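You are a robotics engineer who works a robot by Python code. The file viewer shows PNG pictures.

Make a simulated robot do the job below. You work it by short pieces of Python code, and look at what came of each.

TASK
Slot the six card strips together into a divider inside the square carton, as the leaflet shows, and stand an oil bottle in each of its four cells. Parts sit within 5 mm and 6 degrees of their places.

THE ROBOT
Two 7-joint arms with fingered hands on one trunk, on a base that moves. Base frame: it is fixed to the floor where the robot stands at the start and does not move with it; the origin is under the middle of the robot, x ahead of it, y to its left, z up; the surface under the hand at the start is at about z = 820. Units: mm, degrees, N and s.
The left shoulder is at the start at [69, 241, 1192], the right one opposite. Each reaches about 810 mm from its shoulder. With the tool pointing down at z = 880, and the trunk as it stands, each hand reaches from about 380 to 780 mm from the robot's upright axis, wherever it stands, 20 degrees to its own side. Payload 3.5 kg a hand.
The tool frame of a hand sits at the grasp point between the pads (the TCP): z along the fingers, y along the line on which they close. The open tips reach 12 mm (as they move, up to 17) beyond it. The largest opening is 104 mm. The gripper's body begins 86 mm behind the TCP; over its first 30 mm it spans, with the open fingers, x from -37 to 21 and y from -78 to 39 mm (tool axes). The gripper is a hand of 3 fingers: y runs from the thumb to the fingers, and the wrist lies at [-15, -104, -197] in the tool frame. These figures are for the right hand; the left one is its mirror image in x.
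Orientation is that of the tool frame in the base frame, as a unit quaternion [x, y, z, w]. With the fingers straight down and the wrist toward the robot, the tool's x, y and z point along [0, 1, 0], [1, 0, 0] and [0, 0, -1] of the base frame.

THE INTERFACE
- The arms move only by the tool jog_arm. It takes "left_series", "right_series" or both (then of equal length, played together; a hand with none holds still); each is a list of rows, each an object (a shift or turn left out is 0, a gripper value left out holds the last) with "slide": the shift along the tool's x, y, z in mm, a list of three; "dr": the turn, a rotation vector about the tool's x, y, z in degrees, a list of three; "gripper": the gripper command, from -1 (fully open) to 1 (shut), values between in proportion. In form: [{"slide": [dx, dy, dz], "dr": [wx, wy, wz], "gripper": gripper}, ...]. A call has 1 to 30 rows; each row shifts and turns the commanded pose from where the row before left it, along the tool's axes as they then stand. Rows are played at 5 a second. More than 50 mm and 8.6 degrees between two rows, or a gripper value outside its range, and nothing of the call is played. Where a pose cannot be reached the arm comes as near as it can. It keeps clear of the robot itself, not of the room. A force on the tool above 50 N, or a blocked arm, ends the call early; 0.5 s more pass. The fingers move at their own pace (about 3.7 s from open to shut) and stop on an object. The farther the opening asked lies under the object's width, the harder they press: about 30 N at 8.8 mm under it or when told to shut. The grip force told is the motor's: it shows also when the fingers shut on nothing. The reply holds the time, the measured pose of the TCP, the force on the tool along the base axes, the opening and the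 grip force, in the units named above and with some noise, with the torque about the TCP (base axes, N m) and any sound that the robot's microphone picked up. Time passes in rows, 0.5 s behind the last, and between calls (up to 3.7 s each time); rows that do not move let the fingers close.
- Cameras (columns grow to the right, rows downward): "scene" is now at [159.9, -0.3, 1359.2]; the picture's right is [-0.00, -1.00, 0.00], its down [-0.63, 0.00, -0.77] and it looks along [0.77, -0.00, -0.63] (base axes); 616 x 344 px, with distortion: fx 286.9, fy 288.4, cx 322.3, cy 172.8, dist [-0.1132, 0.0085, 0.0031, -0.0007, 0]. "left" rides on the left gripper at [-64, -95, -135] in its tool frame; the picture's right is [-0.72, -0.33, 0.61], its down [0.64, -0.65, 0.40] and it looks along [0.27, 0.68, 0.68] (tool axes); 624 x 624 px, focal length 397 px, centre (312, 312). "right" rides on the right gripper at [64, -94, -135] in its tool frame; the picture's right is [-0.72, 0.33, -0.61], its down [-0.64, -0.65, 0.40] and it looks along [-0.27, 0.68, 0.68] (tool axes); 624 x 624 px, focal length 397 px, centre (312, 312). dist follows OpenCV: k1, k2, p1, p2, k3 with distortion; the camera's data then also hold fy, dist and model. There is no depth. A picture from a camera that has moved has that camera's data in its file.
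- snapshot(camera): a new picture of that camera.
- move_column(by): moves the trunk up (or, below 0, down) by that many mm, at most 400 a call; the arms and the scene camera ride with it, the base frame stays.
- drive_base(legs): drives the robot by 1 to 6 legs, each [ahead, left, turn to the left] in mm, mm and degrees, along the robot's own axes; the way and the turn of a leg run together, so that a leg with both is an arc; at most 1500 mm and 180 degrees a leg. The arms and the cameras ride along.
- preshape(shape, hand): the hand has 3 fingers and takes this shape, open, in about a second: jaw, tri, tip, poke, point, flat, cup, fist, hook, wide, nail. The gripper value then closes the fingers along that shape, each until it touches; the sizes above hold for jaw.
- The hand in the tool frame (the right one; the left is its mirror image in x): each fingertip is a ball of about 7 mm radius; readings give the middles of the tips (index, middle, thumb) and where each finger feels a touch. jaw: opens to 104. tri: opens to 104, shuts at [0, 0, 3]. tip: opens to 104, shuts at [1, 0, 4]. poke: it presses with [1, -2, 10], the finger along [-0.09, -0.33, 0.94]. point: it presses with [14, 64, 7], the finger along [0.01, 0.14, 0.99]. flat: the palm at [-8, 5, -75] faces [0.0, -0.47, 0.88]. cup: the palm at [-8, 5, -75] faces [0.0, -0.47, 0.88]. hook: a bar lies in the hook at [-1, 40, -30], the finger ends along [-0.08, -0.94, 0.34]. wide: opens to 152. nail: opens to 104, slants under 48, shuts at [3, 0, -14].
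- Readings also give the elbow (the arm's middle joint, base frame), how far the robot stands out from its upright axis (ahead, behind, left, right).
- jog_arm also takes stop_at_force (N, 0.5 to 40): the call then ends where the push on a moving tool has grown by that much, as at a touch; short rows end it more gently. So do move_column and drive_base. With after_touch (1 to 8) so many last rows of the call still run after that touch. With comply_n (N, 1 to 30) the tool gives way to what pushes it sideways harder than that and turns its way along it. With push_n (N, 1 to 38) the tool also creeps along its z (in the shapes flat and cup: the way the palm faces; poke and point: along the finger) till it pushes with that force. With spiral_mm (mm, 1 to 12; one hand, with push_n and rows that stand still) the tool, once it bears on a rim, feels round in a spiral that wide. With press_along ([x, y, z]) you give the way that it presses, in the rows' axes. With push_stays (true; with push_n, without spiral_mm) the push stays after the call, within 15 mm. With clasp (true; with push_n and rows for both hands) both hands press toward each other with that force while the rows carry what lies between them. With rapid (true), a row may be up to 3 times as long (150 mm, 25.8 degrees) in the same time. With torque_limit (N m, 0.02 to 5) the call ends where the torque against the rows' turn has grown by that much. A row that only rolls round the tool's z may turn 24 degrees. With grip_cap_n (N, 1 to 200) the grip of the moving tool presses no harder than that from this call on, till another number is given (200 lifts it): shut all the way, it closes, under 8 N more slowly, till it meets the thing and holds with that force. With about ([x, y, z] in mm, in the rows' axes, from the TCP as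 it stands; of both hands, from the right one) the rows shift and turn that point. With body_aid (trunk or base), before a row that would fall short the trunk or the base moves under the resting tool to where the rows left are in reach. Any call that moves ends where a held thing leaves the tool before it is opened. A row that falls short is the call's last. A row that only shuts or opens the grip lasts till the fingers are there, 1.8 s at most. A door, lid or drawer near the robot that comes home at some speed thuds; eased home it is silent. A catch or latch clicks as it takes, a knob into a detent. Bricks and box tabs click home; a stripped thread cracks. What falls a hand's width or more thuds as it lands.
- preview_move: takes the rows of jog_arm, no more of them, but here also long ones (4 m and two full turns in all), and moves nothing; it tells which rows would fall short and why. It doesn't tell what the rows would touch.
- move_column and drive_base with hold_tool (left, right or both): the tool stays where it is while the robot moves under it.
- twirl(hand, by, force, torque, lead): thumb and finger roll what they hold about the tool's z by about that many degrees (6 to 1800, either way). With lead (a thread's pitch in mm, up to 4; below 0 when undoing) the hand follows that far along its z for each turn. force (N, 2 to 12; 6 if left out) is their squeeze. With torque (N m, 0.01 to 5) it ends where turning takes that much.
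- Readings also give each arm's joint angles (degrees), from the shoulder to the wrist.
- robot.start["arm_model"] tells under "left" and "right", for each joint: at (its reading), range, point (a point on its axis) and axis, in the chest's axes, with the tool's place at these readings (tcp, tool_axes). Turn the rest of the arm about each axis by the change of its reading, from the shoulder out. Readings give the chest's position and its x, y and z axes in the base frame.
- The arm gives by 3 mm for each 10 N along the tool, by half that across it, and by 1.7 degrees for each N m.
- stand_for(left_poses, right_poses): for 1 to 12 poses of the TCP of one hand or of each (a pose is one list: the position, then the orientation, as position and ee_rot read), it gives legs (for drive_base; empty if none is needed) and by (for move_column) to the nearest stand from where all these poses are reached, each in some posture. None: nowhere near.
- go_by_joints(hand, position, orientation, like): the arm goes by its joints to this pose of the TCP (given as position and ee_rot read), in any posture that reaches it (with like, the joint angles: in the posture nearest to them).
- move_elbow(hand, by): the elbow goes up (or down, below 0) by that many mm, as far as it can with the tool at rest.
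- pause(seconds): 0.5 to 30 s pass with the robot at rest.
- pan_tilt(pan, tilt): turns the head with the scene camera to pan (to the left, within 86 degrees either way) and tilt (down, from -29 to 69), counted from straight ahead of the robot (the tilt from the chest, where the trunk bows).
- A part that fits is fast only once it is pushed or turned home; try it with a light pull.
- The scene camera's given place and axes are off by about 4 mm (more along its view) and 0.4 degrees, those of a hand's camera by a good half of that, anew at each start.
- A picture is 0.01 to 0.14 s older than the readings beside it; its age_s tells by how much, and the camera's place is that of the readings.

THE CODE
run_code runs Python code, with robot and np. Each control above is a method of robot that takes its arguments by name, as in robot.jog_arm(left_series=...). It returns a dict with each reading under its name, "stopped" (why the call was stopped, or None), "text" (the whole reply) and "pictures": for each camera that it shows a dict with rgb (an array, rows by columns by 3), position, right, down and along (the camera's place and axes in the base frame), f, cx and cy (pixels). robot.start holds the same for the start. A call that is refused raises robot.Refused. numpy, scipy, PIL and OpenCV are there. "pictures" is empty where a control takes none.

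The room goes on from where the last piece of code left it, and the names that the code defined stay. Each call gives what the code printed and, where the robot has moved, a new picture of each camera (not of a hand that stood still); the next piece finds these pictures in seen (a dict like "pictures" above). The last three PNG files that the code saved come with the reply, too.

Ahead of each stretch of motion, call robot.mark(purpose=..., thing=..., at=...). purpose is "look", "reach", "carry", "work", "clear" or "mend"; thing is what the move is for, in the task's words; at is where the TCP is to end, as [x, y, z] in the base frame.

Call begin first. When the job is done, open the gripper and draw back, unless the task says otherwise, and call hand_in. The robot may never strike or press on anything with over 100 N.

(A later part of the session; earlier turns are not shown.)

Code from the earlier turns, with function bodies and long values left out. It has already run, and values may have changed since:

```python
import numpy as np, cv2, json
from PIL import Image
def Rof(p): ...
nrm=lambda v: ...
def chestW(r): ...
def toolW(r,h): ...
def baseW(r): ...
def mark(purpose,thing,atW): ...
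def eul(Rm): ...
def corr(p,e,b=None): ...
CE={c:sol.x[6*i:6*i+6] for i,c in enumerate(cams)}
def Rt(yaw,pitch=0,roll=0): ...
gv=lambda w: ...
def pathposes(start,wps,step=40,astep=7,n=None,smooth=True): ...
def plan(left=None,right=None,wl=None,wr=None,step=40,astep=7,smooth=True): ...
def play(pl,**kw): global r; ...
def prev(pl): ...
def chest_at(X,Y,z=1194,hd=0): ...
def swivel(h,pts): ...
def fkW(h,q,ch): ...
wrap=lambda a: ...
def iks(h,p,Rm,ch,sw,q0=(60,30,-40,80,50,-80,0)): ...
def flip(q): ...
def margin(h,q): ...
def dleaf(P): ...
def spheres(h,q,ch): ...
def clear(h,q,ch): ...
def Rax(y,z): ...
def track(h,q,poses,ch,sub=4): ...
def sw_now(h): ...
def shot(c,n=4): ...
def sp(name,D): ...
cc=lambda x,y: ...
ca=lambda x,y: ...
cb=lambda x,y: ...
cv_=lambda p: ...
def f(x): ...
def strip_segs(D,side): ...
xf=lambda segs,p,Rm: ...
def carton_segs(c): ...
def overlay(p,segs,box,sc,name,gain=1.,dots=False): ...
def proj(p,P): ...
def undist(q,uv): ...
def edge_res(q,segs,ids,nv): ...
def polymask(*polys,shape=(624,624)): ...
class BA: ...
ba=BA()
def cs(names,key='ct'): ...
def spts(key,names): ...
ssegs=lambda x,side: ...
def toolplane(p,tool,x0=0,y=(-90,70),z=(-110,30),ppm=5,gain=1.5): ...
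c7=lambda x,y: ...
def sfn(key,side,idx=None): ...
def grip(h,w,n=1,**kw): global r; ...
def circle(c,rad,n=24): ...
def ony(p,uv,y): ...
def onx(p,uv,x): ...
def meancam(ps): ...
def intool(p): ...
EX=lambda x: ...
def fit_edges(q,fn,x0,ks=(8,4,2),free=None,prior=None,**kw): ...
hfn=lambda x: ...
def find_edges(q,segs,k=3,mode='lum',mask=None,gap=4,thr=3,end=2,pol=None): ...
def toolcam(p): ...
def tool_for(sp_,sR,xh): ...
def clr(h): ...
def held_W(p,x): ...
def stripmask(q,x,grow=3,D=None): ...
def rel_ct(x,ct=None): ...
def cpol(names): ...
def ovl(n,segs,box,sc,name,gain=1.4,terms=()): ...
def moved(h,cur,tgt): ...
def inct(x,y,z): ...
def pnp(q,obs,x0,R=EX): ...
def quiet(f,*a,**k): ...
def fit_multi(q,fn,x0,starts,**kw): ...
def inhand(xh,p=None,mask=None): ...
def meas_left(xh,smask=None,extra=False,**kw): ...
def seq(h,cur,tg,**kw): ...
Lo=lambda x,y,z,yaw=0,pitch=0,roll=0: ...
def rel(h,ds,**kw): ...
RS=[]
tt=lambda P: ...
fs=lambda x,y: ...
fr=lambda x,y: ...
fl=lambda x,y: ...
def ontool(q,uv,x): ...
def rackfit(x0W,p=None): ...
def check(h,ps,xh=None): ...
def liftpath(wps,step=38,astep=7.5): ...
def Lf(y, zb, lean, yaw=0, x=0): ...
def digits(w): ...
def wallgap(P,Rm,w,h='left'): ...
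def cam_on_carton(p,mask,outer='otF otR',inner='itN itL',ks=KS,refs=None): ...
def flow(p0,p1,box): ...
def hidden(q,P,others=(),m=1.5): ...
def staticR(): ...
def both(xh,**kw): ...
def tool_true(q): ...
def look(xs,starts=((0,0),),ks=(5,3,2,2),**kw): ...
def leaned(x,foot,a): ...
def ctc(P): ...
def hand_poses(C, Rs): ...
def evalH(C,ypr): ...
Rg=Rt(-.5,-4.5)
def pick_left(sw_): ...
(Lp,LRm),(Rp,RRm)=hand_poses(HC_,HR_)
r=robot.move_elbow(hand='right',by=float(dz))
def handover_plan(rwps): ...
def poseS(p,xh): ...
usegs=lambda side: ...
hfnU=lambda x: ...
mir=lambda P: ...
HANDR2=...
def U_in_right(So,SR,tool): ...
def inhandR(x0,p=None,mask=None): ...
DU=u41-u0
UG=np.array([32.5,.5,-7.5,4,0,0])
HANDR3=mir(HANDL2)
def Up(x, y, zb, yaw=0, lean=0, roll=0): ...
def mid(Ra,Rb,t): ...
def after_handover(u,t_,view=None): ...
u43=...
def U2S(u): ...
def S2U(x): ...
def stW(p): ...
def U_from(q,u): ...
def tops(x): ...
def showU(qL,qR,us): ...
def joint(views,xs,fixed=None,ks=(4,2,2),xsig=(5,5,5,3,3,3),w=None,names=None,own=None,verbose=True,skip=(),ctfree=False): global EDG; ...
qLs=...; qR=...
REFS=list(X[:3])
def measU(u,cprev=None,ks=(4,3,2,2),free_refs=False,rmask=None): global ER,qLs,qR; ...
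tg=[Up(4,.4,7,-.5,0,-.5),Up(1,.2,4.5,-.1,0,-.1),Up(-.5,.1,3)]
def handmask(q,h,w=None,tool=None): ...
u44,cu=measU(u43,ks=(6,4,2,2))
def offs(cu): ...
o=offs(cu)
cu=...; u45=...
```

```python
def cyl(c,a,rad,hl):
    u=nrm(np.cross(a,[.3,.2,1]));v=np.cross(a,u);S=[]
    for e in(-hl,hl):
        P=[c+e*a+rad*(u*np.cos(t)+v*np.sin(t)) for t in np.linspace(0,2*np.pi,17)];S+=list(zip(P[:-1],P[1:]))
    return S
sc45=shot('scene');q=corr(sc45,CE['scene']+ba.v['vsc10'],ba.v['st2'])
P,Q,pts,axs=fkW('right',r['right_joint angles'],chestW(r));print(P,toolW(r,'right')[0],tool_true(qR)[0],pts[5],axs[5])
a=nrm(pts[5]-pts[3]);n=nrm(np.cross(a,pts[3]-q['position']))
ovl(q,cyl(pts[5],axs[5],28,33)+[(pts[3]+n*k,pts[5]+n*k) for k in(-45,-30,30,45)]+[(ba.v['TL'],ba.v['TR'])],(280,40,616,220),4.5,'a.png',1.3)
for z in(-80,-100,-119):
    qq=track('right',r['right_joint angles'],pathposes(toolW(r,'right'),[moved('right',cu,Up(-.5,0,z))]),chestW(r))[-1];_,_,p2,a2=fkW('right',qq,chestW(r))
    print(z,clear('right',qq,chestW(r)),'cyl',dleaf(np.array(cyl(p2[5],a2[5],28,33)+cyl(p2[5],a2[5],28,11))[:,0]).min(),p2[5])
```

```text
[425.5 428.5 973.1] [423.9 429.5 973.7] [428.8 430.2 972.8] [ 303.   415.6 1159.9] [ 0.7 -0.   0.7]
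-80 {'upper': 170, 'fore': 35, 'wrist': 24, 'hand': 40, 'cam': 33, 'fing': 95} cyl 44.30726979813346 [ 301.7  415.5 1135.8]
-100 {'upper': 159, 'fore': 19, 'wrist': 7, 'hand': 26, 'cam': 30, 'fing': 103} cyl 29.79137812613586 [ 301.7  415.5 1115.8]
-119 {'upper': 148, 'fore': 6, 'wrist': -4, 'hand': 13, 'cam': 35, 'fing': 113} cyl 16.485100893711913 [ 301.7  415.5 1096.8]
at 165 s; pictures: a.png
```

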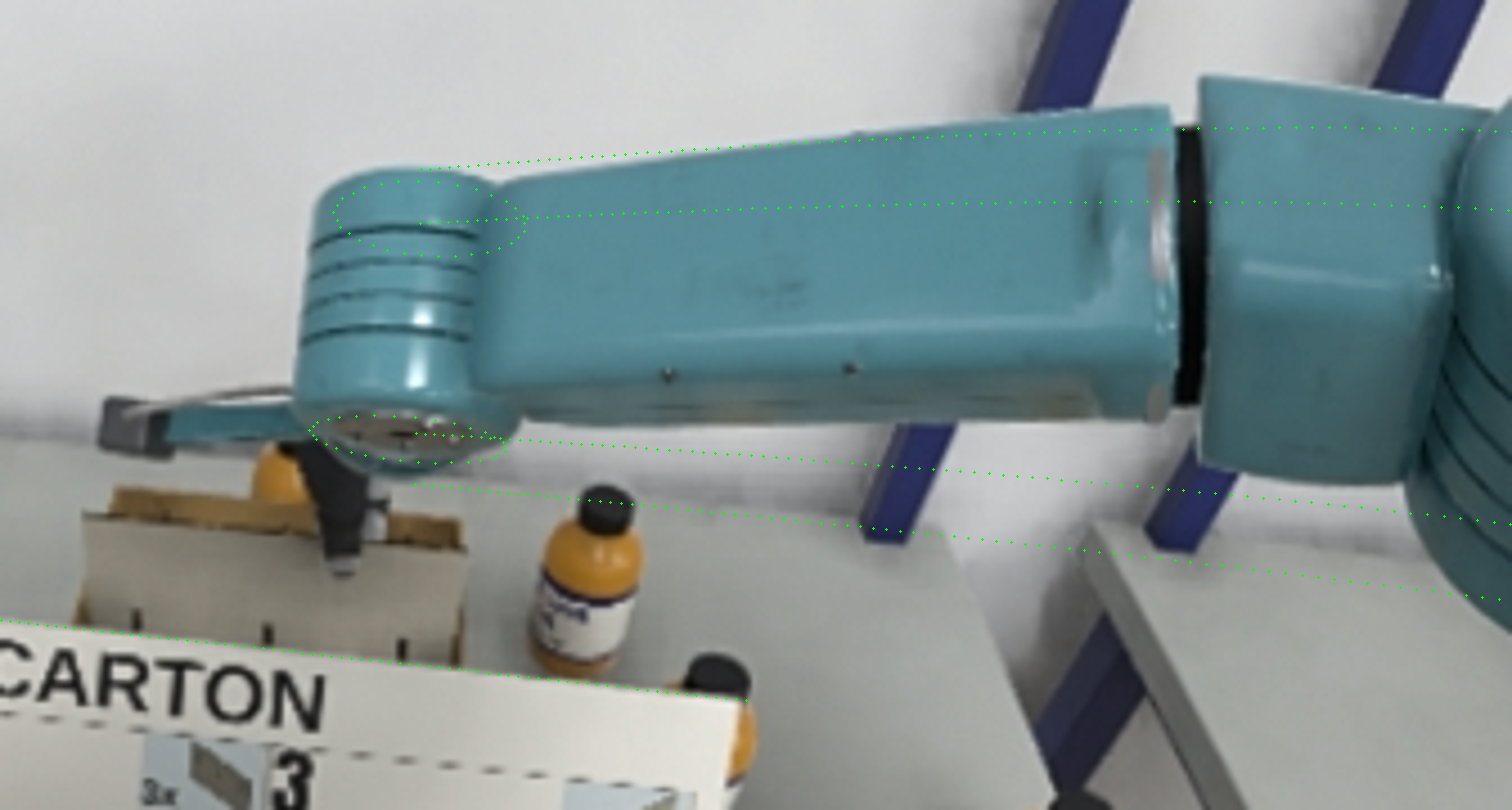

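```python
play(seq('right',cu,[Up(-.4,0,z) for z in(-58,-61,-64,-66,-68,-70,-73,-77,-82,-87,-92,-97,-102,-106,-110,-113,-115,-117,-118.5,-120,-121)]),stop_at_force=3.0);clr('right')
u46,cu=measU(u45,ks=(6,4,2,2));showU(qLs,qR,[cu])
```

```text
t 169.5 stopped stopped in row 21 (right hand): the force on the tool changed by as much as was asked; the commanded pose now lies on the row's line, as far along as the tool got base [-190.7  421.4    0.6] chest [-140.1  419.3 1191. ] bow 7.9
  right [425.3 430.2 910.9] ypr [-0.5 -5.2 -0. ] F [-0.1 -0.   0.5] T [ 13.1 -55.   20. ] w 0.2 gf 30.8 q [103.3, 3.9, -116.8, 76.0, 55.1, -58.6, 92.1] elb [ 183.4  187.8 1205.9]
   right_touch [[5.8, 2.3, 3.7], [-11.2, 2.2, 3.1], [1.5, -2.2, 3.0]]
   right joints allow a turn about the tool's z of [60.0, -40.0]
   stopped in row 21 (right hand) the force on the tool changed by as much as was asked; the commanded pose now lies on the row's line, as far along as the tool got
right swivel 114.8 {'upper': 142, 'fore': 6, 'wrist': -3, 'hand': 15, 'cam': 38, 'fing': 115}
fit [32.25, -0.38, -7.06, 5.76, -0.14, 0.35] inliers 153
views [0.33, -1.27, -0.45, -0.17, 0.01, -0.05, -4.07, 1.49, 1.27, 0.12, 0.78, -0.95] ct [-0.0, 0.0] n [79, 69, 2, 43, 49, 17, 36, 48, 9, 29, 34, 62, 56, 32, 42, 50, 50] med 0.29
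strip [429.82, 462.32, 807.23, -1.79, -0.28, 179.12]
corners in carton (slotted -,+ ; plain -,+): [[3.1, 88.3, -118.9], [-0.1, -88.5, -116.2], [2.5, 90.0, -9.0], [-0.6, -86.8, -6.3]] inner half 89.89
at 170 s; pictures: scene, right, a.png, b.png
```

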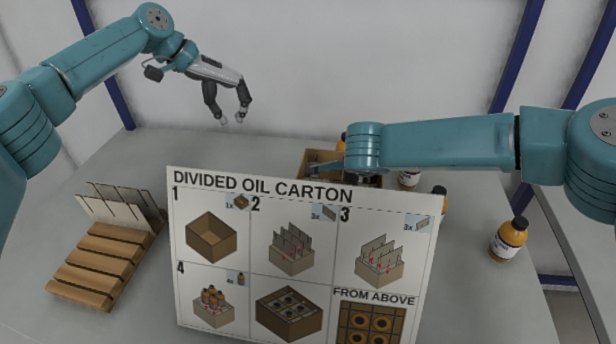

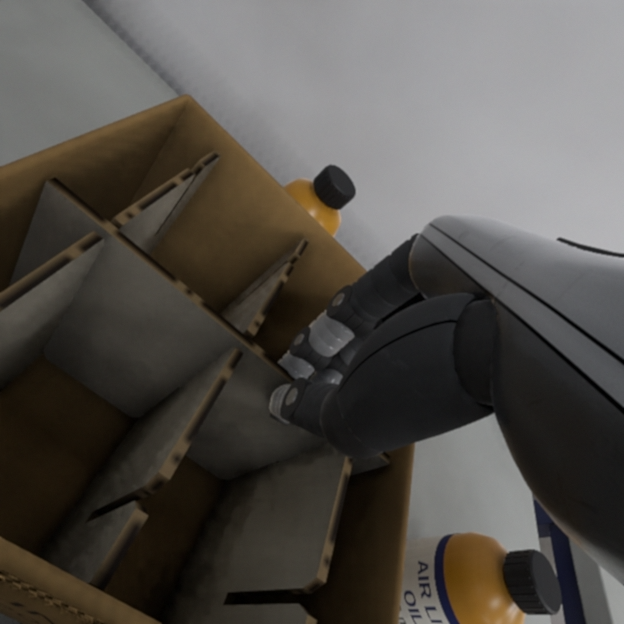

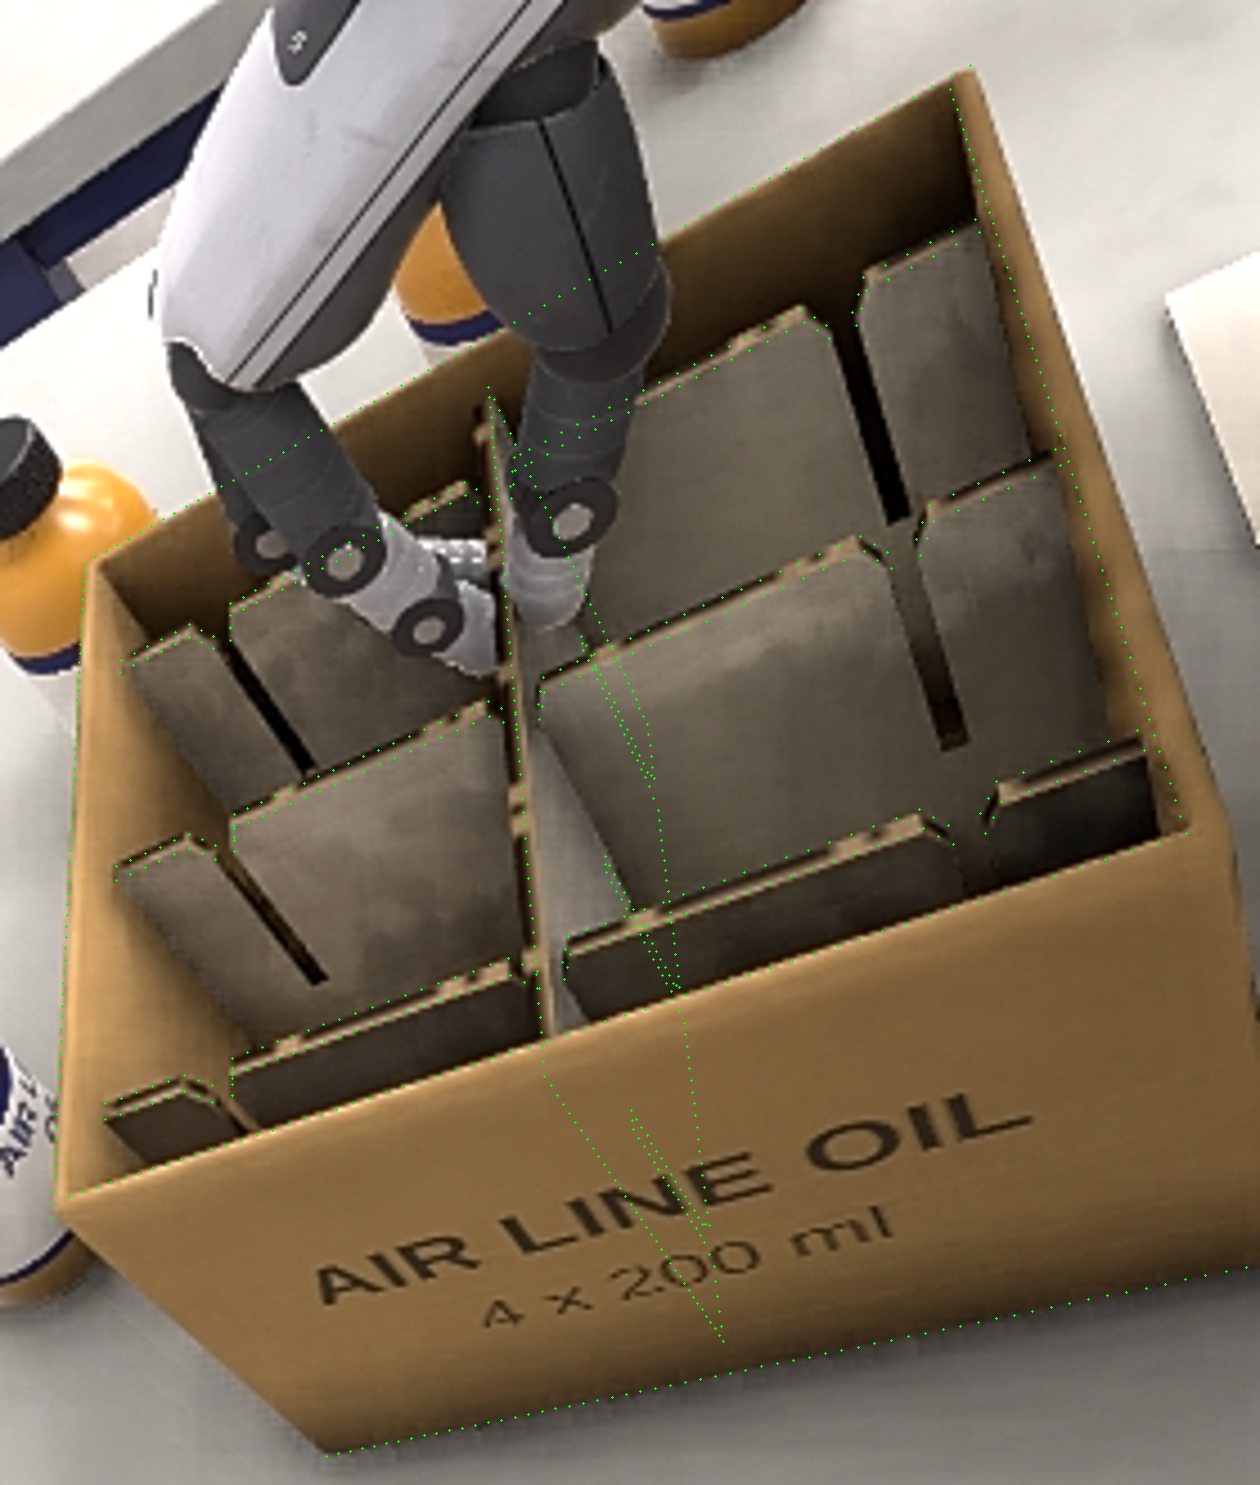

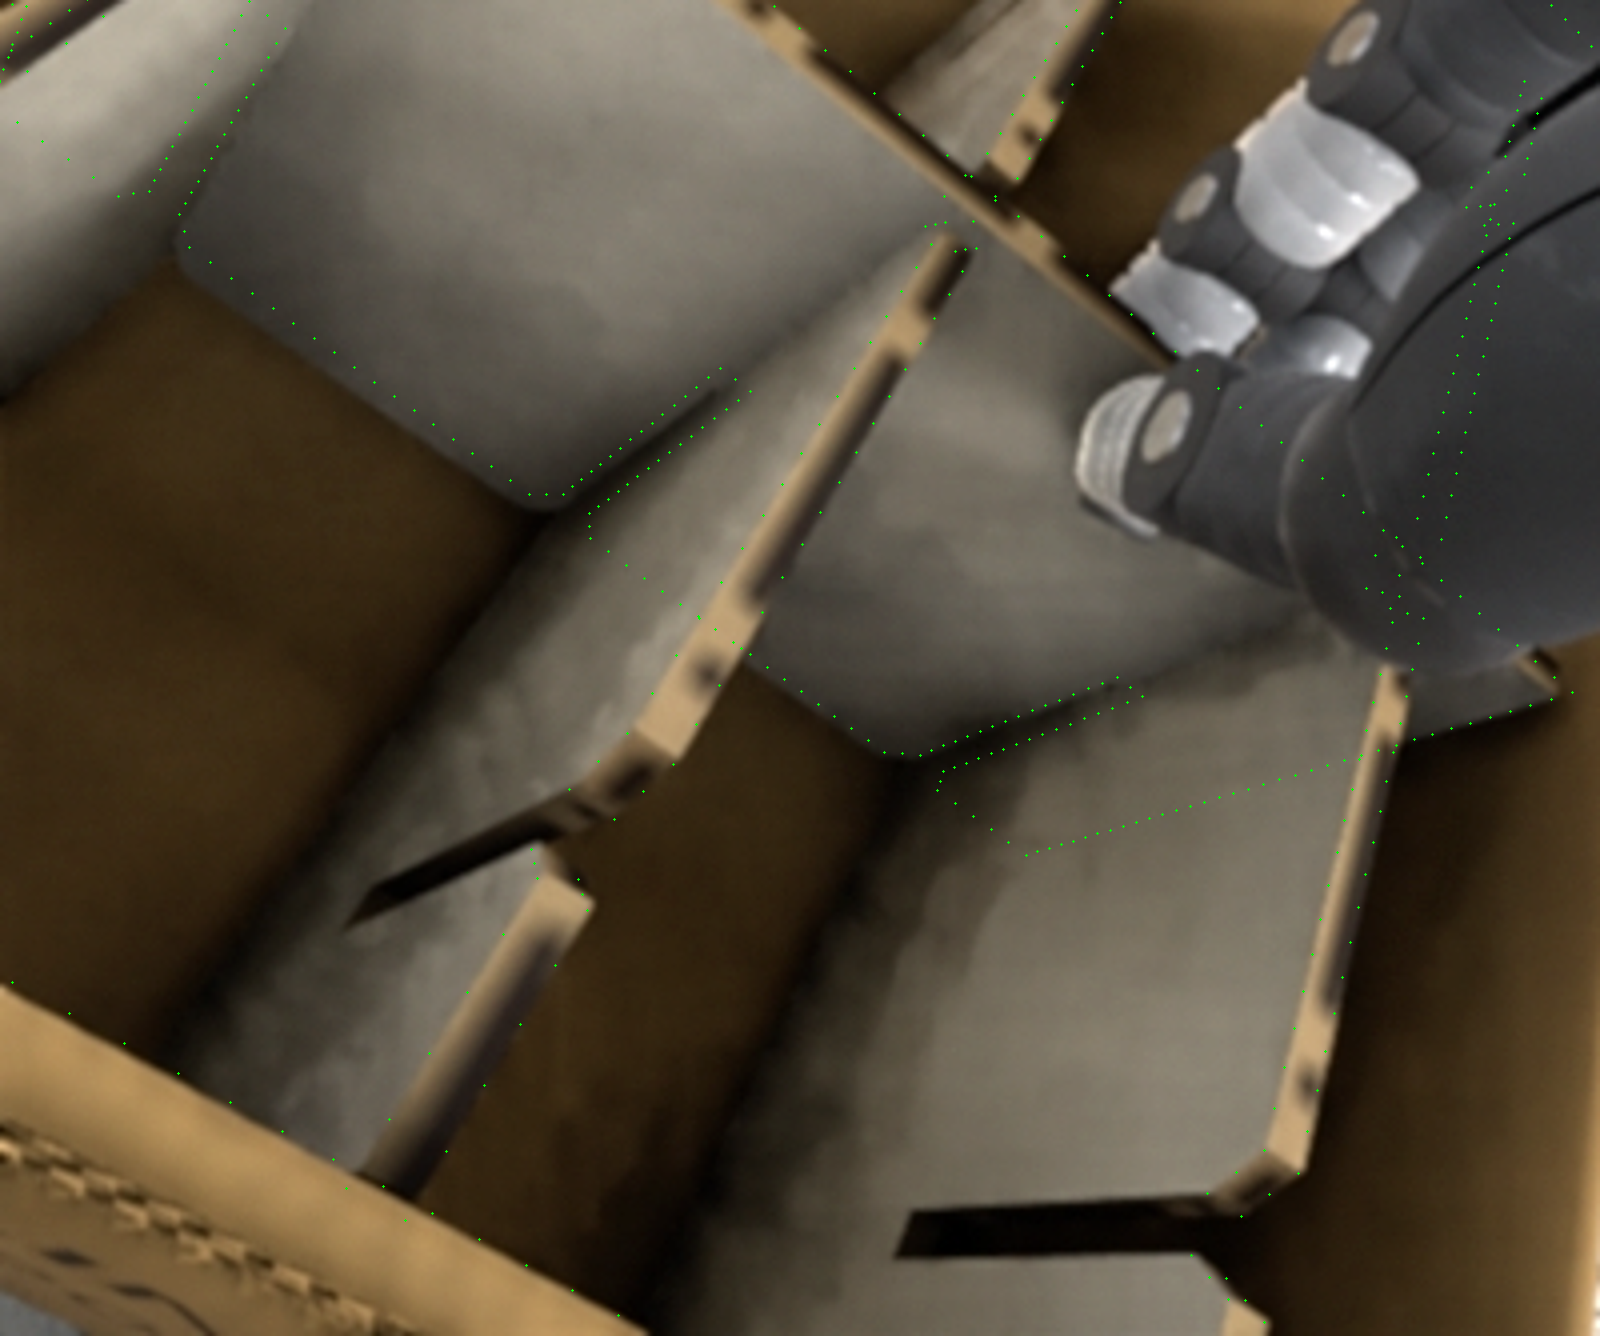

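```python
La=shot('left')
play(rel('right',[[0,0,-1.2]]*3+[[0,0,0]]*3));print([l for l in r['text'].split('\n') if 'sound' in l or 'click' in l])
Lb=shot('left');Rb=shot('right');ub=inhandR(u46,Rb,polymask(HANDR3))
play(rel('right',[[0,0,2]]*3+[[0,0,0]]*3))
Lc=shot('left');Rc=shot('right')
for n,box in dict(upper=(452,170,468,205),LM=(520,112,565,135),LL=(530,170,580,195),LR=(505,55,550,85),carton=(440,260,560,300)).items():print(n,flow(La,Lb,box),flow(Lb,Lc,box))
Image.fromarray(np.clip(np.hstack([p['rgb'][200:400,80:300] for p in(Rb,Rc)])*2.,0,255).astype(np.uint8)).resize((1540,700),Image.BICUBIC).save('a.png')
```

```text
t 171.0 stopped None base [-190.7  421.4    0.6] chest [-140.4  419.3 1191.1] bow 7.9
  right [425.  430.3 910.5] ypr [-0.5 -5.5  0.1] F [0.6 0.1 5.2] T [  3.3 -13.8  10. ] w 0.2 gf 29.8 q [103.2, 3.9, -116.7, 76.1, 54.7, -58.6, 92.3] elb [ 184.2  187.1 1203.3]
   left_mean force [-0.14, -0.13, 0.19]
   right_mean force [-0.3, 0.01, 5.31]
   right_touch [[6.1, 1.8, 4.9], [-10.6, 2.5, 2.4], [1.1, -1.8, 3.2]]
   right joints allow a turn about the tool's z of [60.0, -40.0]
[]
fit [32.14, -0.47, -7.47, 5.68, -0.15, 0.35] inliers 148
t 172.3 stopped None base [-190.7  421.4    0.6] chest [-139.9  419.3 1191. ] bow 8.0
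  right [424.3 429.  914.8] ypr [-0.5 -5.3  0.1] F [0.  0.8 0.3] T [  6.6 -27.5 -20. ] w 0.2 gf 29.9 q [103.6, 4.1, -116.4, 76.4, 55.2, -59.0, 91.9] elb [ 182.4  186.7 1205.7]
   left_mean force [0.18, -0.02, -0.04]
   right_mean force [0.08, 0.1, -0.01]
   right_touch [[4.5, 1.6, 2.9], [-12.3, 1.1, 2.7], [0.3, -1.6, 2.8]]
   right joints allow a turn about the tool's z of [60.0, -40.0]
upper [0.14, 0.3] [-0.48, -2.3]
LM [-0.63, 0.41] [0.86, -1.68]
LL [-0.71, 0.55] [0.56, -1.91]
LR [-0.5, 0.45] [1.23, -1.57]
carton [-0.23, 0.31] [0.5, -0.24]
at 172 s; pictures: scene, a.png
```

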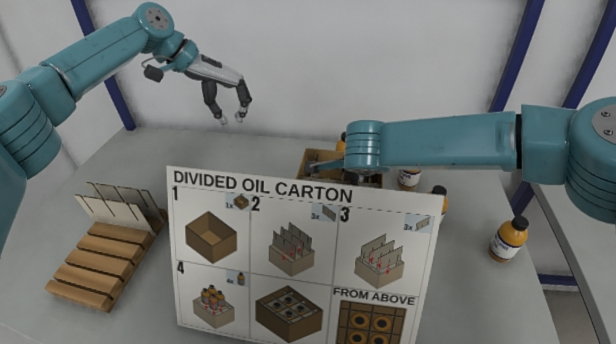

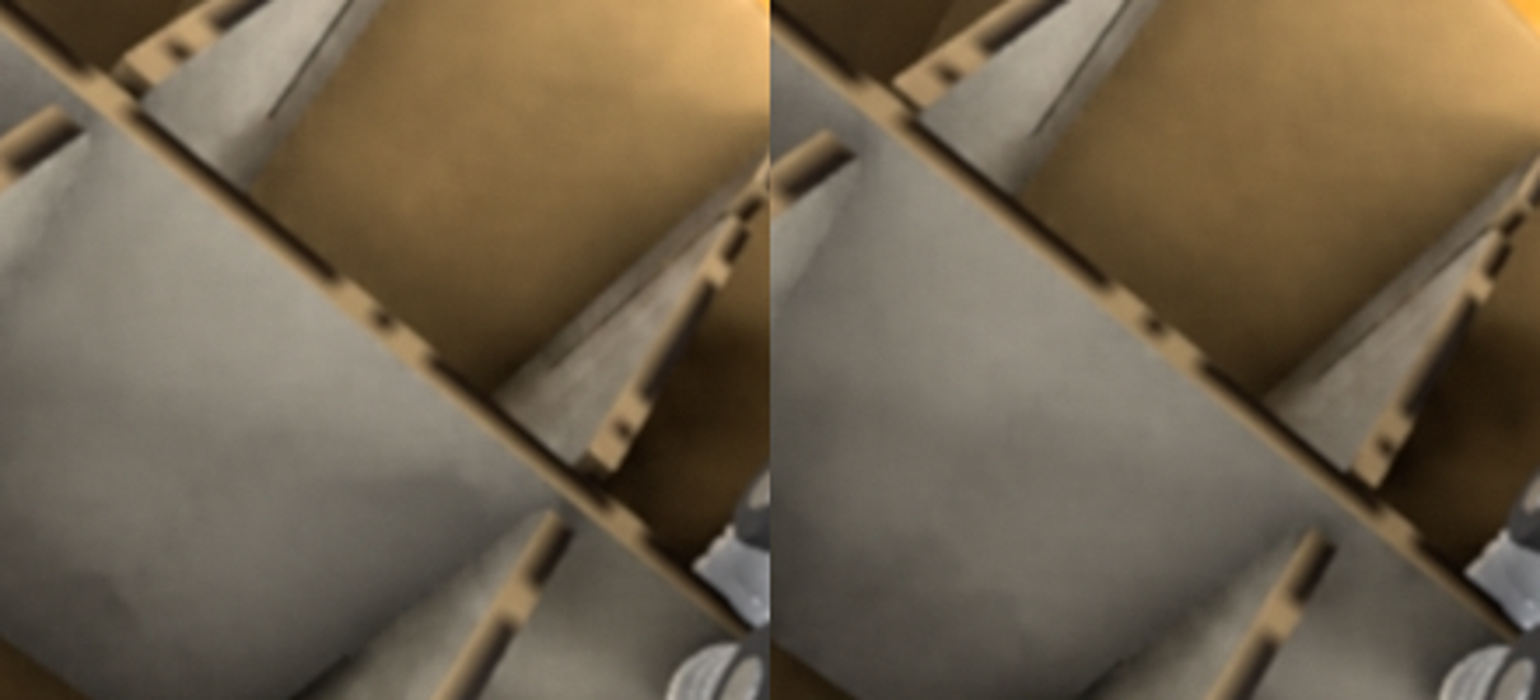

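```python
play(rel('right',[[0,.3,-2.3]]*3+[[0,0,0]]*2))
mark("clear","fourth card strip",toolW(r,'right')[0]+[0,0,100])
pl=rel('right',[[0,0,1.5]]);pl['right_series']+=[{'gripper':gv(20)}]+rel('right',[[0,0,4],[0,0,10],[2,0,20],[4,0,30],[4,0,30]])['right_series']
play(pl)
mark("reach","fifth card strip",[288,926,920])
g2=np.array([288.3,926.2,945])
play(plan(left=[([410,800,1045],Rt(-45,-2)),([330,895,1030],Rt(-15,-4)),(g2+[0,0,40],Rg),(g2,Rg)],step=40,astep=8));clr('left')
sw_=rackfit(RS[3]+[-2,0,0,0,0,0]);print(sw_)
```

```text
t 173.4 stopped None base [-190.7  421.4    0.6] chest [-142.9  419.6 1192.6] bow 7.9
  right [425.  429.7 910.5] ypr [-0.5 -5.5 -0.1] F [ 0.6 -1.9  6.2] T [-9.8 41.3 10. ] w 0.2 gf 30.4 q [102.9, 3.8, -116.4, 75.6, 54.6, -58.8, 92.1] elb [ 181.3  188.9 1205.1]
   left_mean force [0.17, -0.2, -0.13]
   right_mean force [-1.77, -0.73, 6.75]
   right_touch [[5.6, 2.1, 3.3], [-10.9, 2.3, 2.9], [-0.4, -2.1, 3.5]]
   right joints allow a turn about the tool's z of [60.0, -40.0]
t 176.3 stopped None base [-190.7  421.4    0.6] chest [-142.1  419.4 1191.7] bow 8.0
  right [ 435.6  431.4 1003. ] ypr [-0.4 -5.2 -0. ] F [ 0.   0.  -0.8] T [-44.5   3.9  10. ] w 20.5 gf 0.0 q [112.0, 5.2, -111.3, 75.7, 65.4, -62.8, 82.6] elb [ 173.1  181.4 1252.6]
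   right joints allow a turn about the tool's z of [60.0, -90.0]
t 178.9 stopped None base [-190.7  421.4    0.6] chest [-141.9  419.5 1191.7] bow 8.0
  left [287.4 926.6 946.5] ypr [-0.5 -4.4 -0.1] F [ 0.4 -0.5 -0.4] T [-15.7 -25.6 -10. ] w 13.4 gf 0.0 q [97.5, 91.9, -99.9, 102.1, 78.1, -39.2, 14.8] elb [-106.4  962.4 1184. ]
   left joints allow a turn about the tool's z of [150.0, -170.0]
left swivel 96.9 {'upper': 340, 'fore': 200, 'wrist': 191, 'hand': 168, 'cam': 135, 'fing': 180}
fit [33.11, -1.28, 22.48, 4.41, 0.09, -0.01] n 164 med 0.05
[288.2 959.6 923.9  -0.5   0.1  -0.1]
at 179 s; pictures: scene, right, left
```

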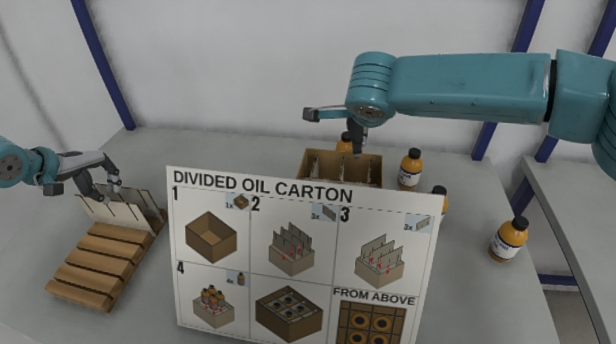

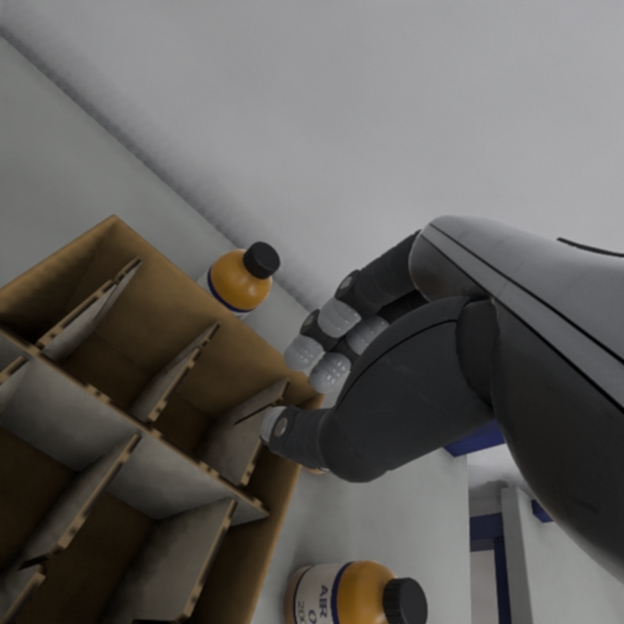

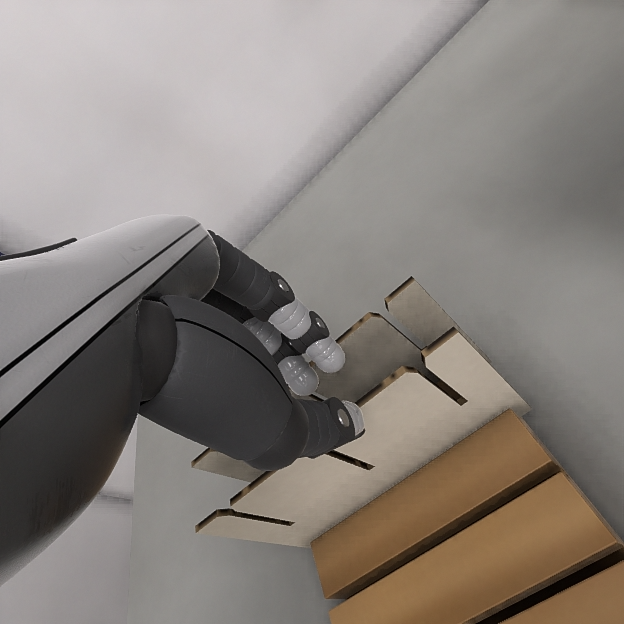

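```python
R50=shot('right')
x50=pick_left(sw_)
mark("carry","fifth card strip: turn it over from hand to hand",Lp)
c,pl=handover_plan([(np.array([425,480,1090.]),mid(toolW(r,'right')[1],RRm,.45))]);prev(pl)
def takeover(xh):
    global Rh
    Lh,Rh=shot('left'),shot('right');xh=inhand(xh,Lh);So,SR=poseS(Lh,xh);u0=U_in_right(So,SR,Rh['tool']);print(u0)
    u=inhandR(u0+DU,Rh,polymask(HANDR2)|handmask(cv_(Rh),'left'));ovl(cv_(intool(Rh)),hfnU(u),(0,200,400,520),3,'a.png',1.1);return u,u0
if c>40 and len(r.get('left_touch',[]))==3:
    play(pl);clr('left');clr('right');u51,u0=takeover(x50)
```

```text
t 180.1 stopped None base [-190.7  421.4    0.6] chest [-142.2  419.5 1191.7] bow 8.0
  left [289.  926.  918.6] ypr [-0.5 -4.3 -0.1] F [-0.2  0.7 -0.6] T [ 0.  0. 20.] w 13.4 gf 0.1 q [94.3, 90.5, -102.0, 100.7, 75.8, -34.2, 16.7] elb [ -97.8  961.1 1184. ]
   left joints allow a turn about the tool's z of [0.0, -170.0]
t 181.5 stopped None base [-190.7  421.4    0.6] chest [-142.1  419.4 1191.7] bow 8.0
  left [289.2 926.  918.7] ypr [-0.5 -4.3 -0.1] F [ 1.1 -0.2  0.4] T [-39.3  12.4 -30. ] w 0.1 gf 30.0 q [94.3, 90.5, -102.0, 100.7, 75.8, -34.2, 16.7] elb [ -97.8  961.1 1184. ]
   left_mean force [0.02, -0.05, 0.33]
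   left_touch [[-6.1, 2.0, 4.2], [14.1, 1.5, 2.8], [0.1, -2.0, 3.7]]
   right_mean force [0.06, -0.12, 0.13]
   left joints allow a turn about the tool's z of [0.0, -170.0]
  tips [[-6.0, 5.9, 3.8], [12.6, 6.0, 3.4], [0.3, -7.8, 3.0]]
fit [34.57, 1.17, -5.78, 5.61, 0.22, -0.08] inliers 198
leaflet clearance [129, 130, 133, 137, 144, 150, 143, 133, 124, 114, 104, 99, 103, 105, 100, 91, 81, 69, 63, 63, 66, 73, 78] joint margin [43, 43, 42, 41, 41, 41, 40, 42, 46, 50, 48, 47, 46, 46, 47, 48, 50, 48, 46, 45, 44, 44, 45] end swivel 83
leaflet clearance [81, 96, 109, 116, 121, 126, 129, 133, 135, 137, 138, 137, 137, 137, 137, 133, 129, 124, 118, 113, 107, 100, 97] joint margin [28, 29, 30, 30, 31, 32, 32, 33, 33, 34, 34, 34, 34, 35, 35, 35, 35, 36, 36, 36, 36, 36, 36] end swivel 79
every row is in reach
left fingertips at the last pose, as now bent (base frame): [[1700.0, 135.0, 1200.0], [1691.0, 145.0, 1186.0], [1689.0, 145.0, 1204.0]]
right fingertips at the last pose, as now bent (base frame): [[1585.0, 66.0, 1145.0], [1576.0, 73.0, 1133.0], [1564.0, 87.0, 1164.0]]
t 186.5 stopped None base [-190.7  421.4    0.6] chest [-142.2  419.4 1192.2] bow 7.9
  left [ 406.2  704.3 1199. ] ypr [ 21.6  41.5 -85.2] F [-0.6  0.2 -0.8] T [ 11.8 -19.  -40. ] w 0.1 gf 30.2 q [109.0, 71.1, -89.2, 93.6, 119.6, -41.8, 95.5] elb [  -3.   934.7 1213.8]
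  right [ 399.1  559.8 1152.7] ypr [10.  41.8 86.7] F [ 0.3  0.4 -0.6] T [19.  11.8  0. ] w 22.7 gf 0.0 q [93.6, 13.5, -76.5, 71.1, 104.4, -39.2, 99.5] elb [ 178.9  134.3 1174.9]
   left_touch [[-5.2, 1.3, 4.1], [7.6, 1.3, 3.0], [-0.2, -2.2, 3.2]]
   left joints allow a turn about the tool's z of [40.0, -80.0]
   right joints allow a turn about the tool's z of [40.0, -40.0]
left swivel 84.5 {'upper': 303, 'fore': 196, 'wrist': 199, 'hand': 144, 'cam': 257, 'fing': 171}
right swivel 77.3 {'upper': 160, 'fore': 95, 'wrist': 136, 'hand': 129, 'cam': 226, 'fing': 142}
fit [33.98, 3.49, -5.54, 6.4, -0.22, 3.85] inliers 262
[28.8  0.1 34.1  2.3  0.7 -3.9]
fit [29.7, -1.7, 27.06, 2.35, 0.67, -3.68] inliers 179
at 187 s; pictures: scene, right, left, a.png
```

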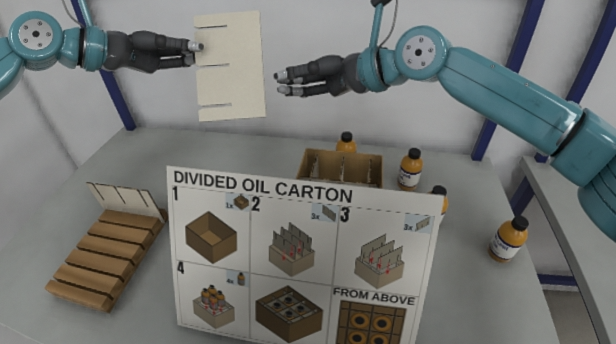

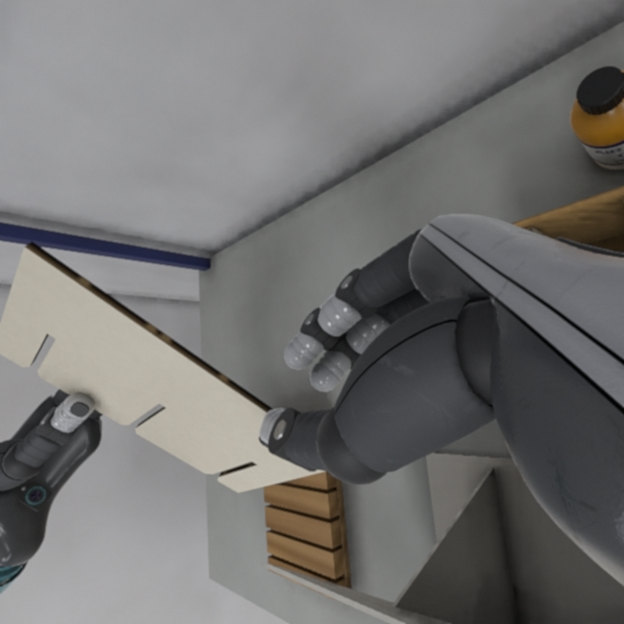

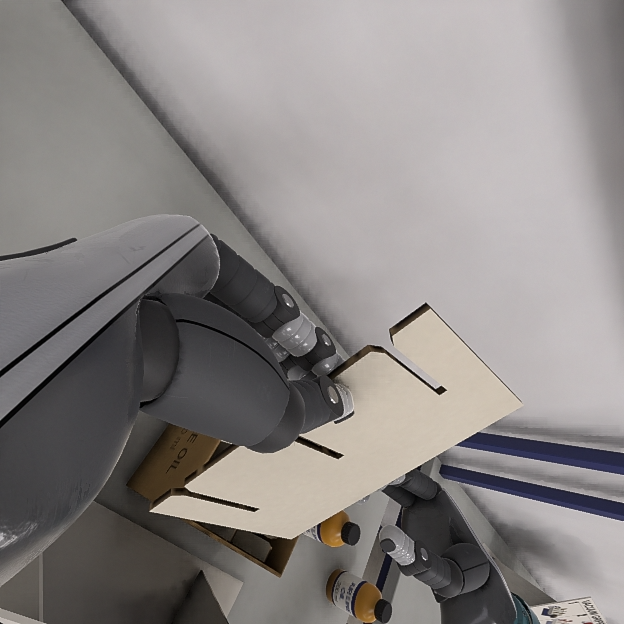

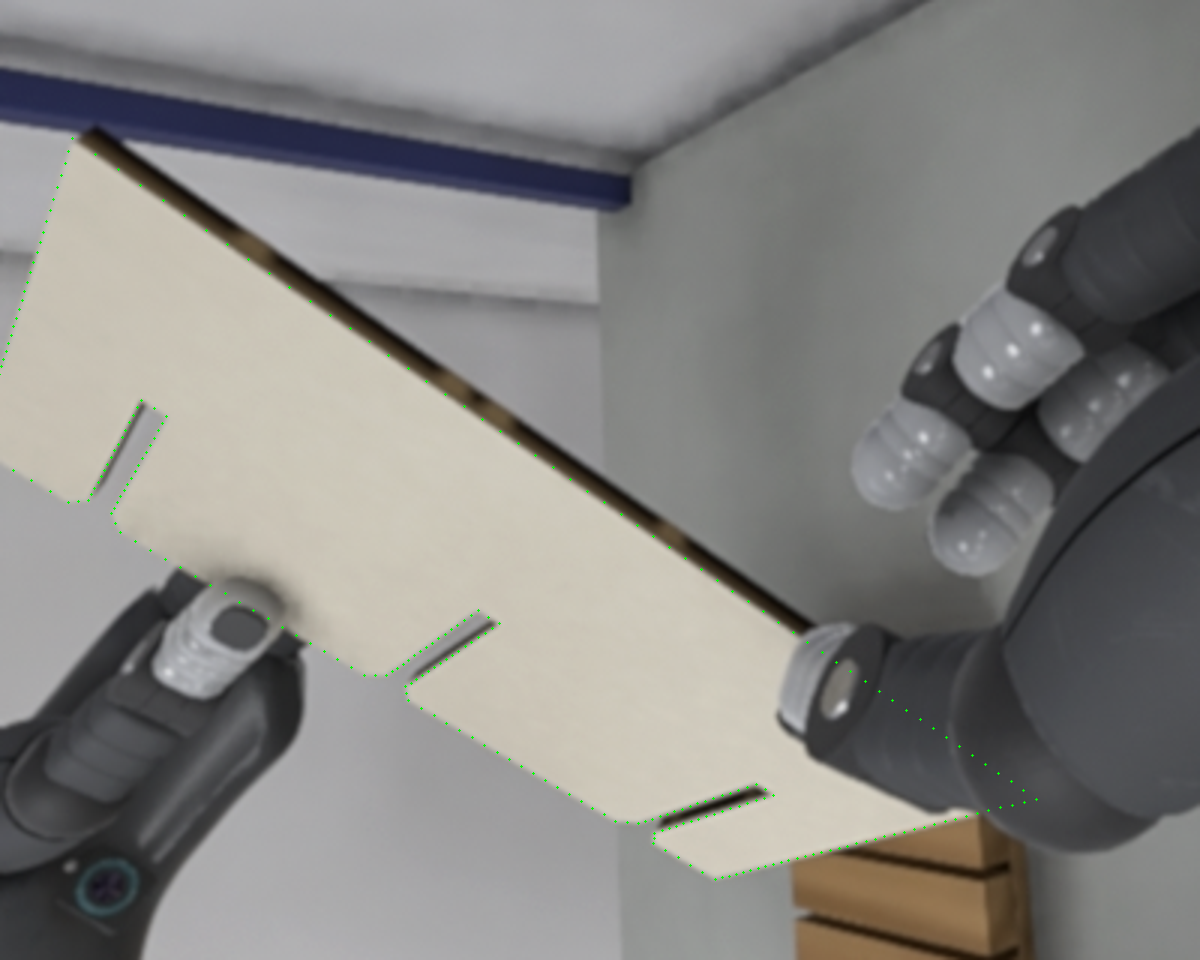

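```python
print(UG)
print(toolW(r,'left'),toolW(r,'right'))
```

```text
[32.5  0.5 -7.5  4.   0.   0. ]
(array([ 406.2,  704.3, 1199. ]), array([[-0.6,  0.7,  0.3],
       [-0.2,  0.3, -0.9],
       [-0.7, -0.7, -0.1]])) (array([ 399.1,  559.8, 1152.7]), array([[ 0.6,  0.7, -0.2],
       [ 0.2,  0.1,  1. ],
       [ 0.7, -0.7, -0. ]]))
at 187 s; pictures: none, as the robot has not moved
```

```python
P,Rm=Rh['tool']; tp,tR=tool_for(P+Rm@u51[:3],Rm@EX(u51[3:]),UG)
print(tp,eul(tR),P,eul(Rm))
mark('reach','card strip',tp)
play(plan(right=[(tp-tR[:,2]*20,tR),(tp,tR)],step=10)); grip('right',0,n=2)
p=shot('right');u=inhandR(UG,p,polymask(HANDR3)|handmask(cv_(p),'left'));print(u)
ovl(cv_(intool(p)),hfnU(u),(0,200,500,624),2.4,'a.png',1.1)
```

```text
[ 390.1  593.5 1149.2] [ 8.1 38.  86.3] [ 399.1  559.8 1152.7] [10.  41.8 86.7]
t 187.9 stopped None base [-190.7  421.4    0.6] chest [-142.1  419.4 1191.4] bow 8.0
  right [ 390.7  594.3 1149.1] ypr [ 8.1 38.4 86.2] F [-0.3  0.1 -0.8] T [-19.  -11.8 -20. ] w 22.7 gf 0.0 q [96.1, 10.4, -82.4, 72.7, 98.4, -31.6, 107.2] elb [ 182.6  153.7 1184.4]
   left_touch [[-5.3, 2.1, 4.0], [10.6, 0.8, 2.8], [-1.2, -2.0, 3.2]]
   right joints allow a turn about the tool's z of [50.0, -100.0]
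t 189.9 stopped None base [-190.7  421.4    0.6] chest [-142.1  419.4 1191.4] bow 8.0
  right [ 390.9  594.  1148.7] ypr [ 8.2 38.5 86.1] F [-0.5 -0.3  0. ] T [ -1.3  36.  -20. ] w 0.7 gf 29.9 q [96.1, 10.4, -82.4, 72.7, 98.4, -31.7, 107.3] elb [ 182.6  153.7 1184.4]
   left_mean force [0.23, -0.25, -0.04]
   left_touch [[-6.1, 1.5, 4.5], [14.1, 2.4, 2.5], [-0.2, -2.5, 2.8]]
   right_mean force [-0.25, 0.22, 0.05]
   right_touch [[6.1, -2.4, 3.1], [-6.6, -1.3, 0.6], [0.7, -6.4, 1.7]]
   right joints allow a turn about the tool's z of [50.0, -100.0]
  tips [[5.7, 1.4, 3.8], [-8.6, 2.3, 2.5], [1.0, -11.9, 2.6]]
fit [32.9, -3.05, -6.97, 4.08, -0.36, 3.31] inliers 235
[32.9 -3.1 -7.   4.1 -0.4  3.3]
at 190 s; pictures: scene, right, a.png
```

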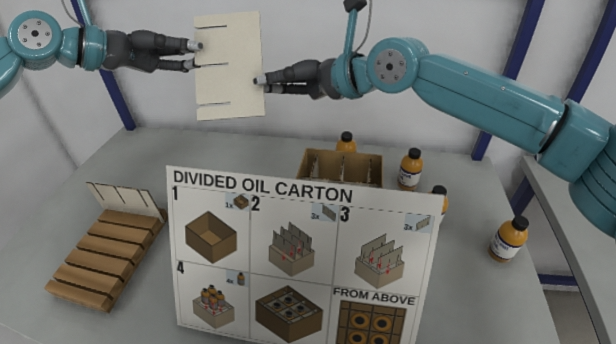

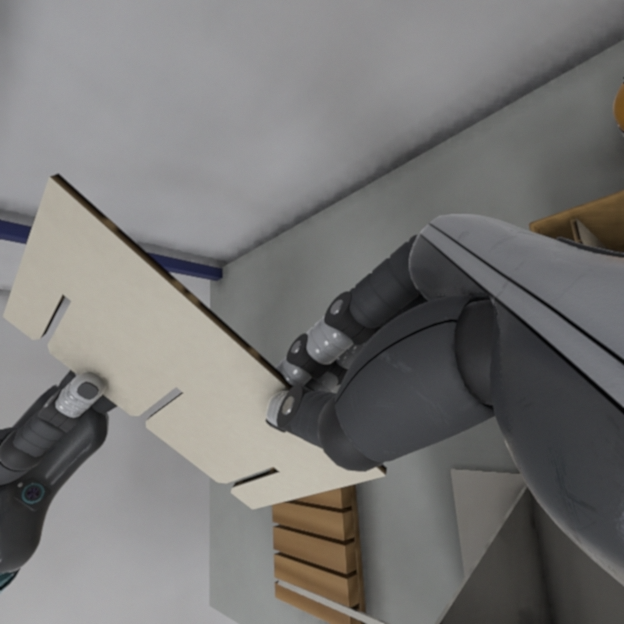

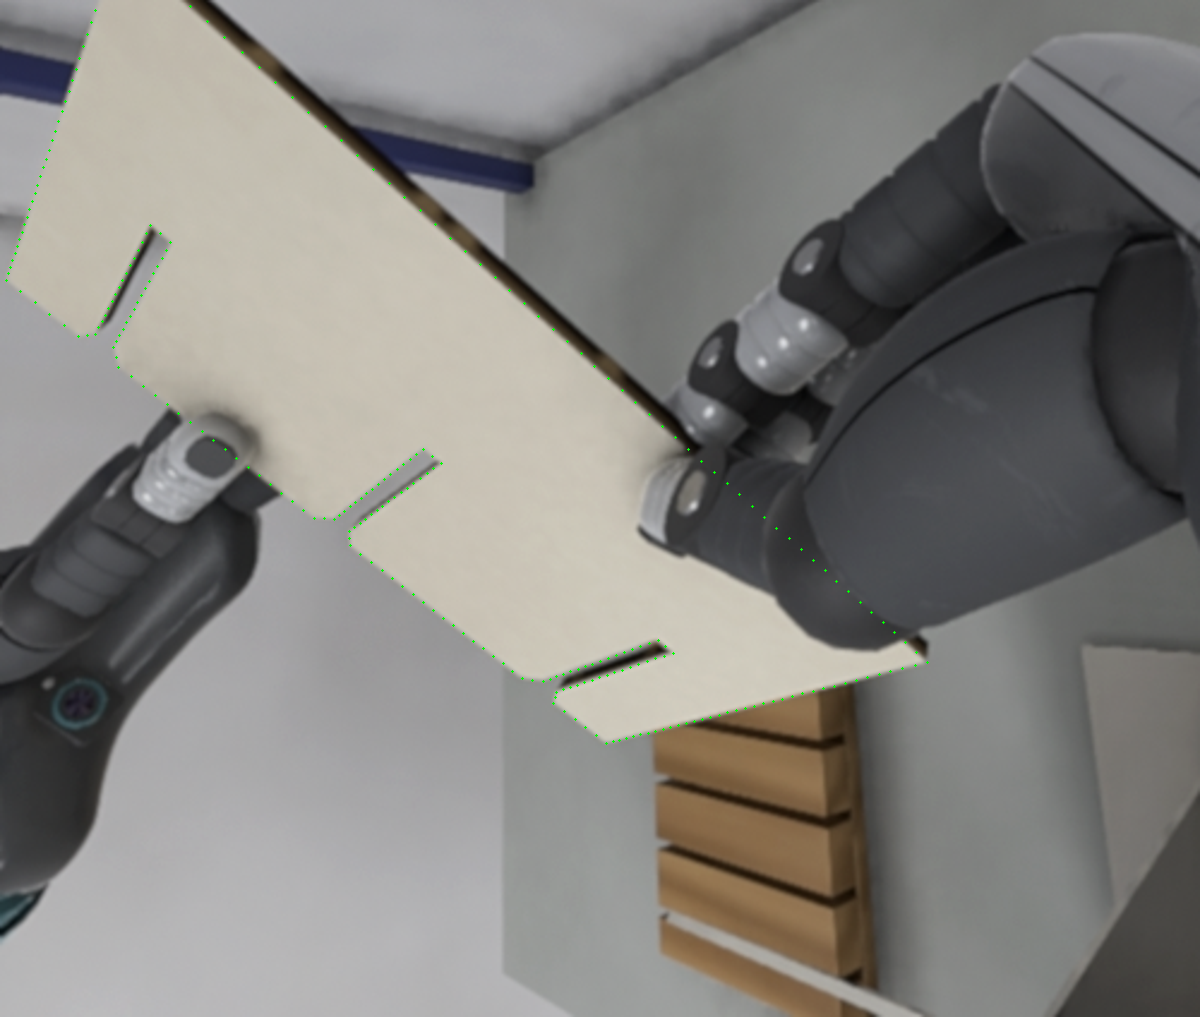

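```python
mark('clear','card strip',toolW(r,'left')[0])
grip('left',15)
p=shot('right');u=inhandR(u,p,polymask(HANDR3)|handmask(cv_(p),'left'));print(u)
c,d,pl=after_handover(u,Up(60,0,14));print(c,d)
prev(pl)
```

```text
t 191.4 stopped None base [-190.7  421.4    0.6] chest [-142.1  419.4 1191.4] bow 8.0
  left [ 406.4  703.5 1200.3] ypr [ 21.8  41.5 -85.1] F [-0.3 -0.4 -0.5] T [-12.4 -39.3 -20. ] w 16.4 gf 0.0 q [109.1, 71.1, -89.1, 93.6, 119.6, -42.0, 95.4] elb [  -3.   934.7 1213.8]
   left_mean force [0.14, 0.11, 0.11]
   right_mean force [-0.15, -0.18, -0.07]
   right_touch [[6.3, -2.2, 3.6], [-12.7, -3.1, 2.3], [-0.2, -5.2, 1.5]]
   left joints allow a turn about the tool's z of [40.0, -80.0]
  tips [[-5.5, 14.8, 4.0], [11.1, 14.4, 3.9], [-0.4, -15.5, 2.6]]
fit [32.06, -4.77, -6.8, 3.85, -0.41, 1.1] inliers 221
[32.1 -4.8 -6.8  3.8 -0.4  1.1]
leaflet clearance [147, 150, 154, 158, 164, 164, 162, 160, 160, 160, 160, 161, 160, 159, 154, 148, 144, 140, 136, 131, 126, 122] joint margin [43, 42, 40, 38, 34, 31, 30, 29, 29, 29, 30, 31, 23, 17, 15, 15, 19, 24, 28, 33, 38, 40] end swivel 85
leaflet clearance [76, 77, 78, 78, 81, 87, 95, 105, 116, 129, 141, 154, 162, 163, 162, 161, 159, 156, 152, 145, 133, 126] joint margin [33, 33, 34, 34, 34, 33, 33, 32, 31, 30, 29, 28, 26, 25, 24, 23, 22, 21, 20, 20, 20, 20] end swivel 111
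strip to left hand [1, 12, 33, 37, 46, 54, 59, 64, 71, 81, 92, 103, 110, 115, 120, 126, 130, 134, 135, 128, 119, 114] lowest [1107, 1107, 1108, 1101, 1089, 1077, 1066, 1055, 1046, 1037, 1029, 1020, 1011, 1002, 994, 988, 983, 978, 974, 966, 948, 938]
76 37
every row is in reach
left fingertips at the last pose, as now bent (base frame): [[1707.0, 87.0, 1031.0], [1722.0, 79.0, 1031.0], [1727.0, 111.0, 1031.0]]
right fingertips at the last pose, as now bent (base frame): [[1513.0, -71.0, 1039.0], [1498.0, -82.0, 1040.0], [1502.0, -64.0, 1039.0]]
at 191 s; pictures: scene, left
```

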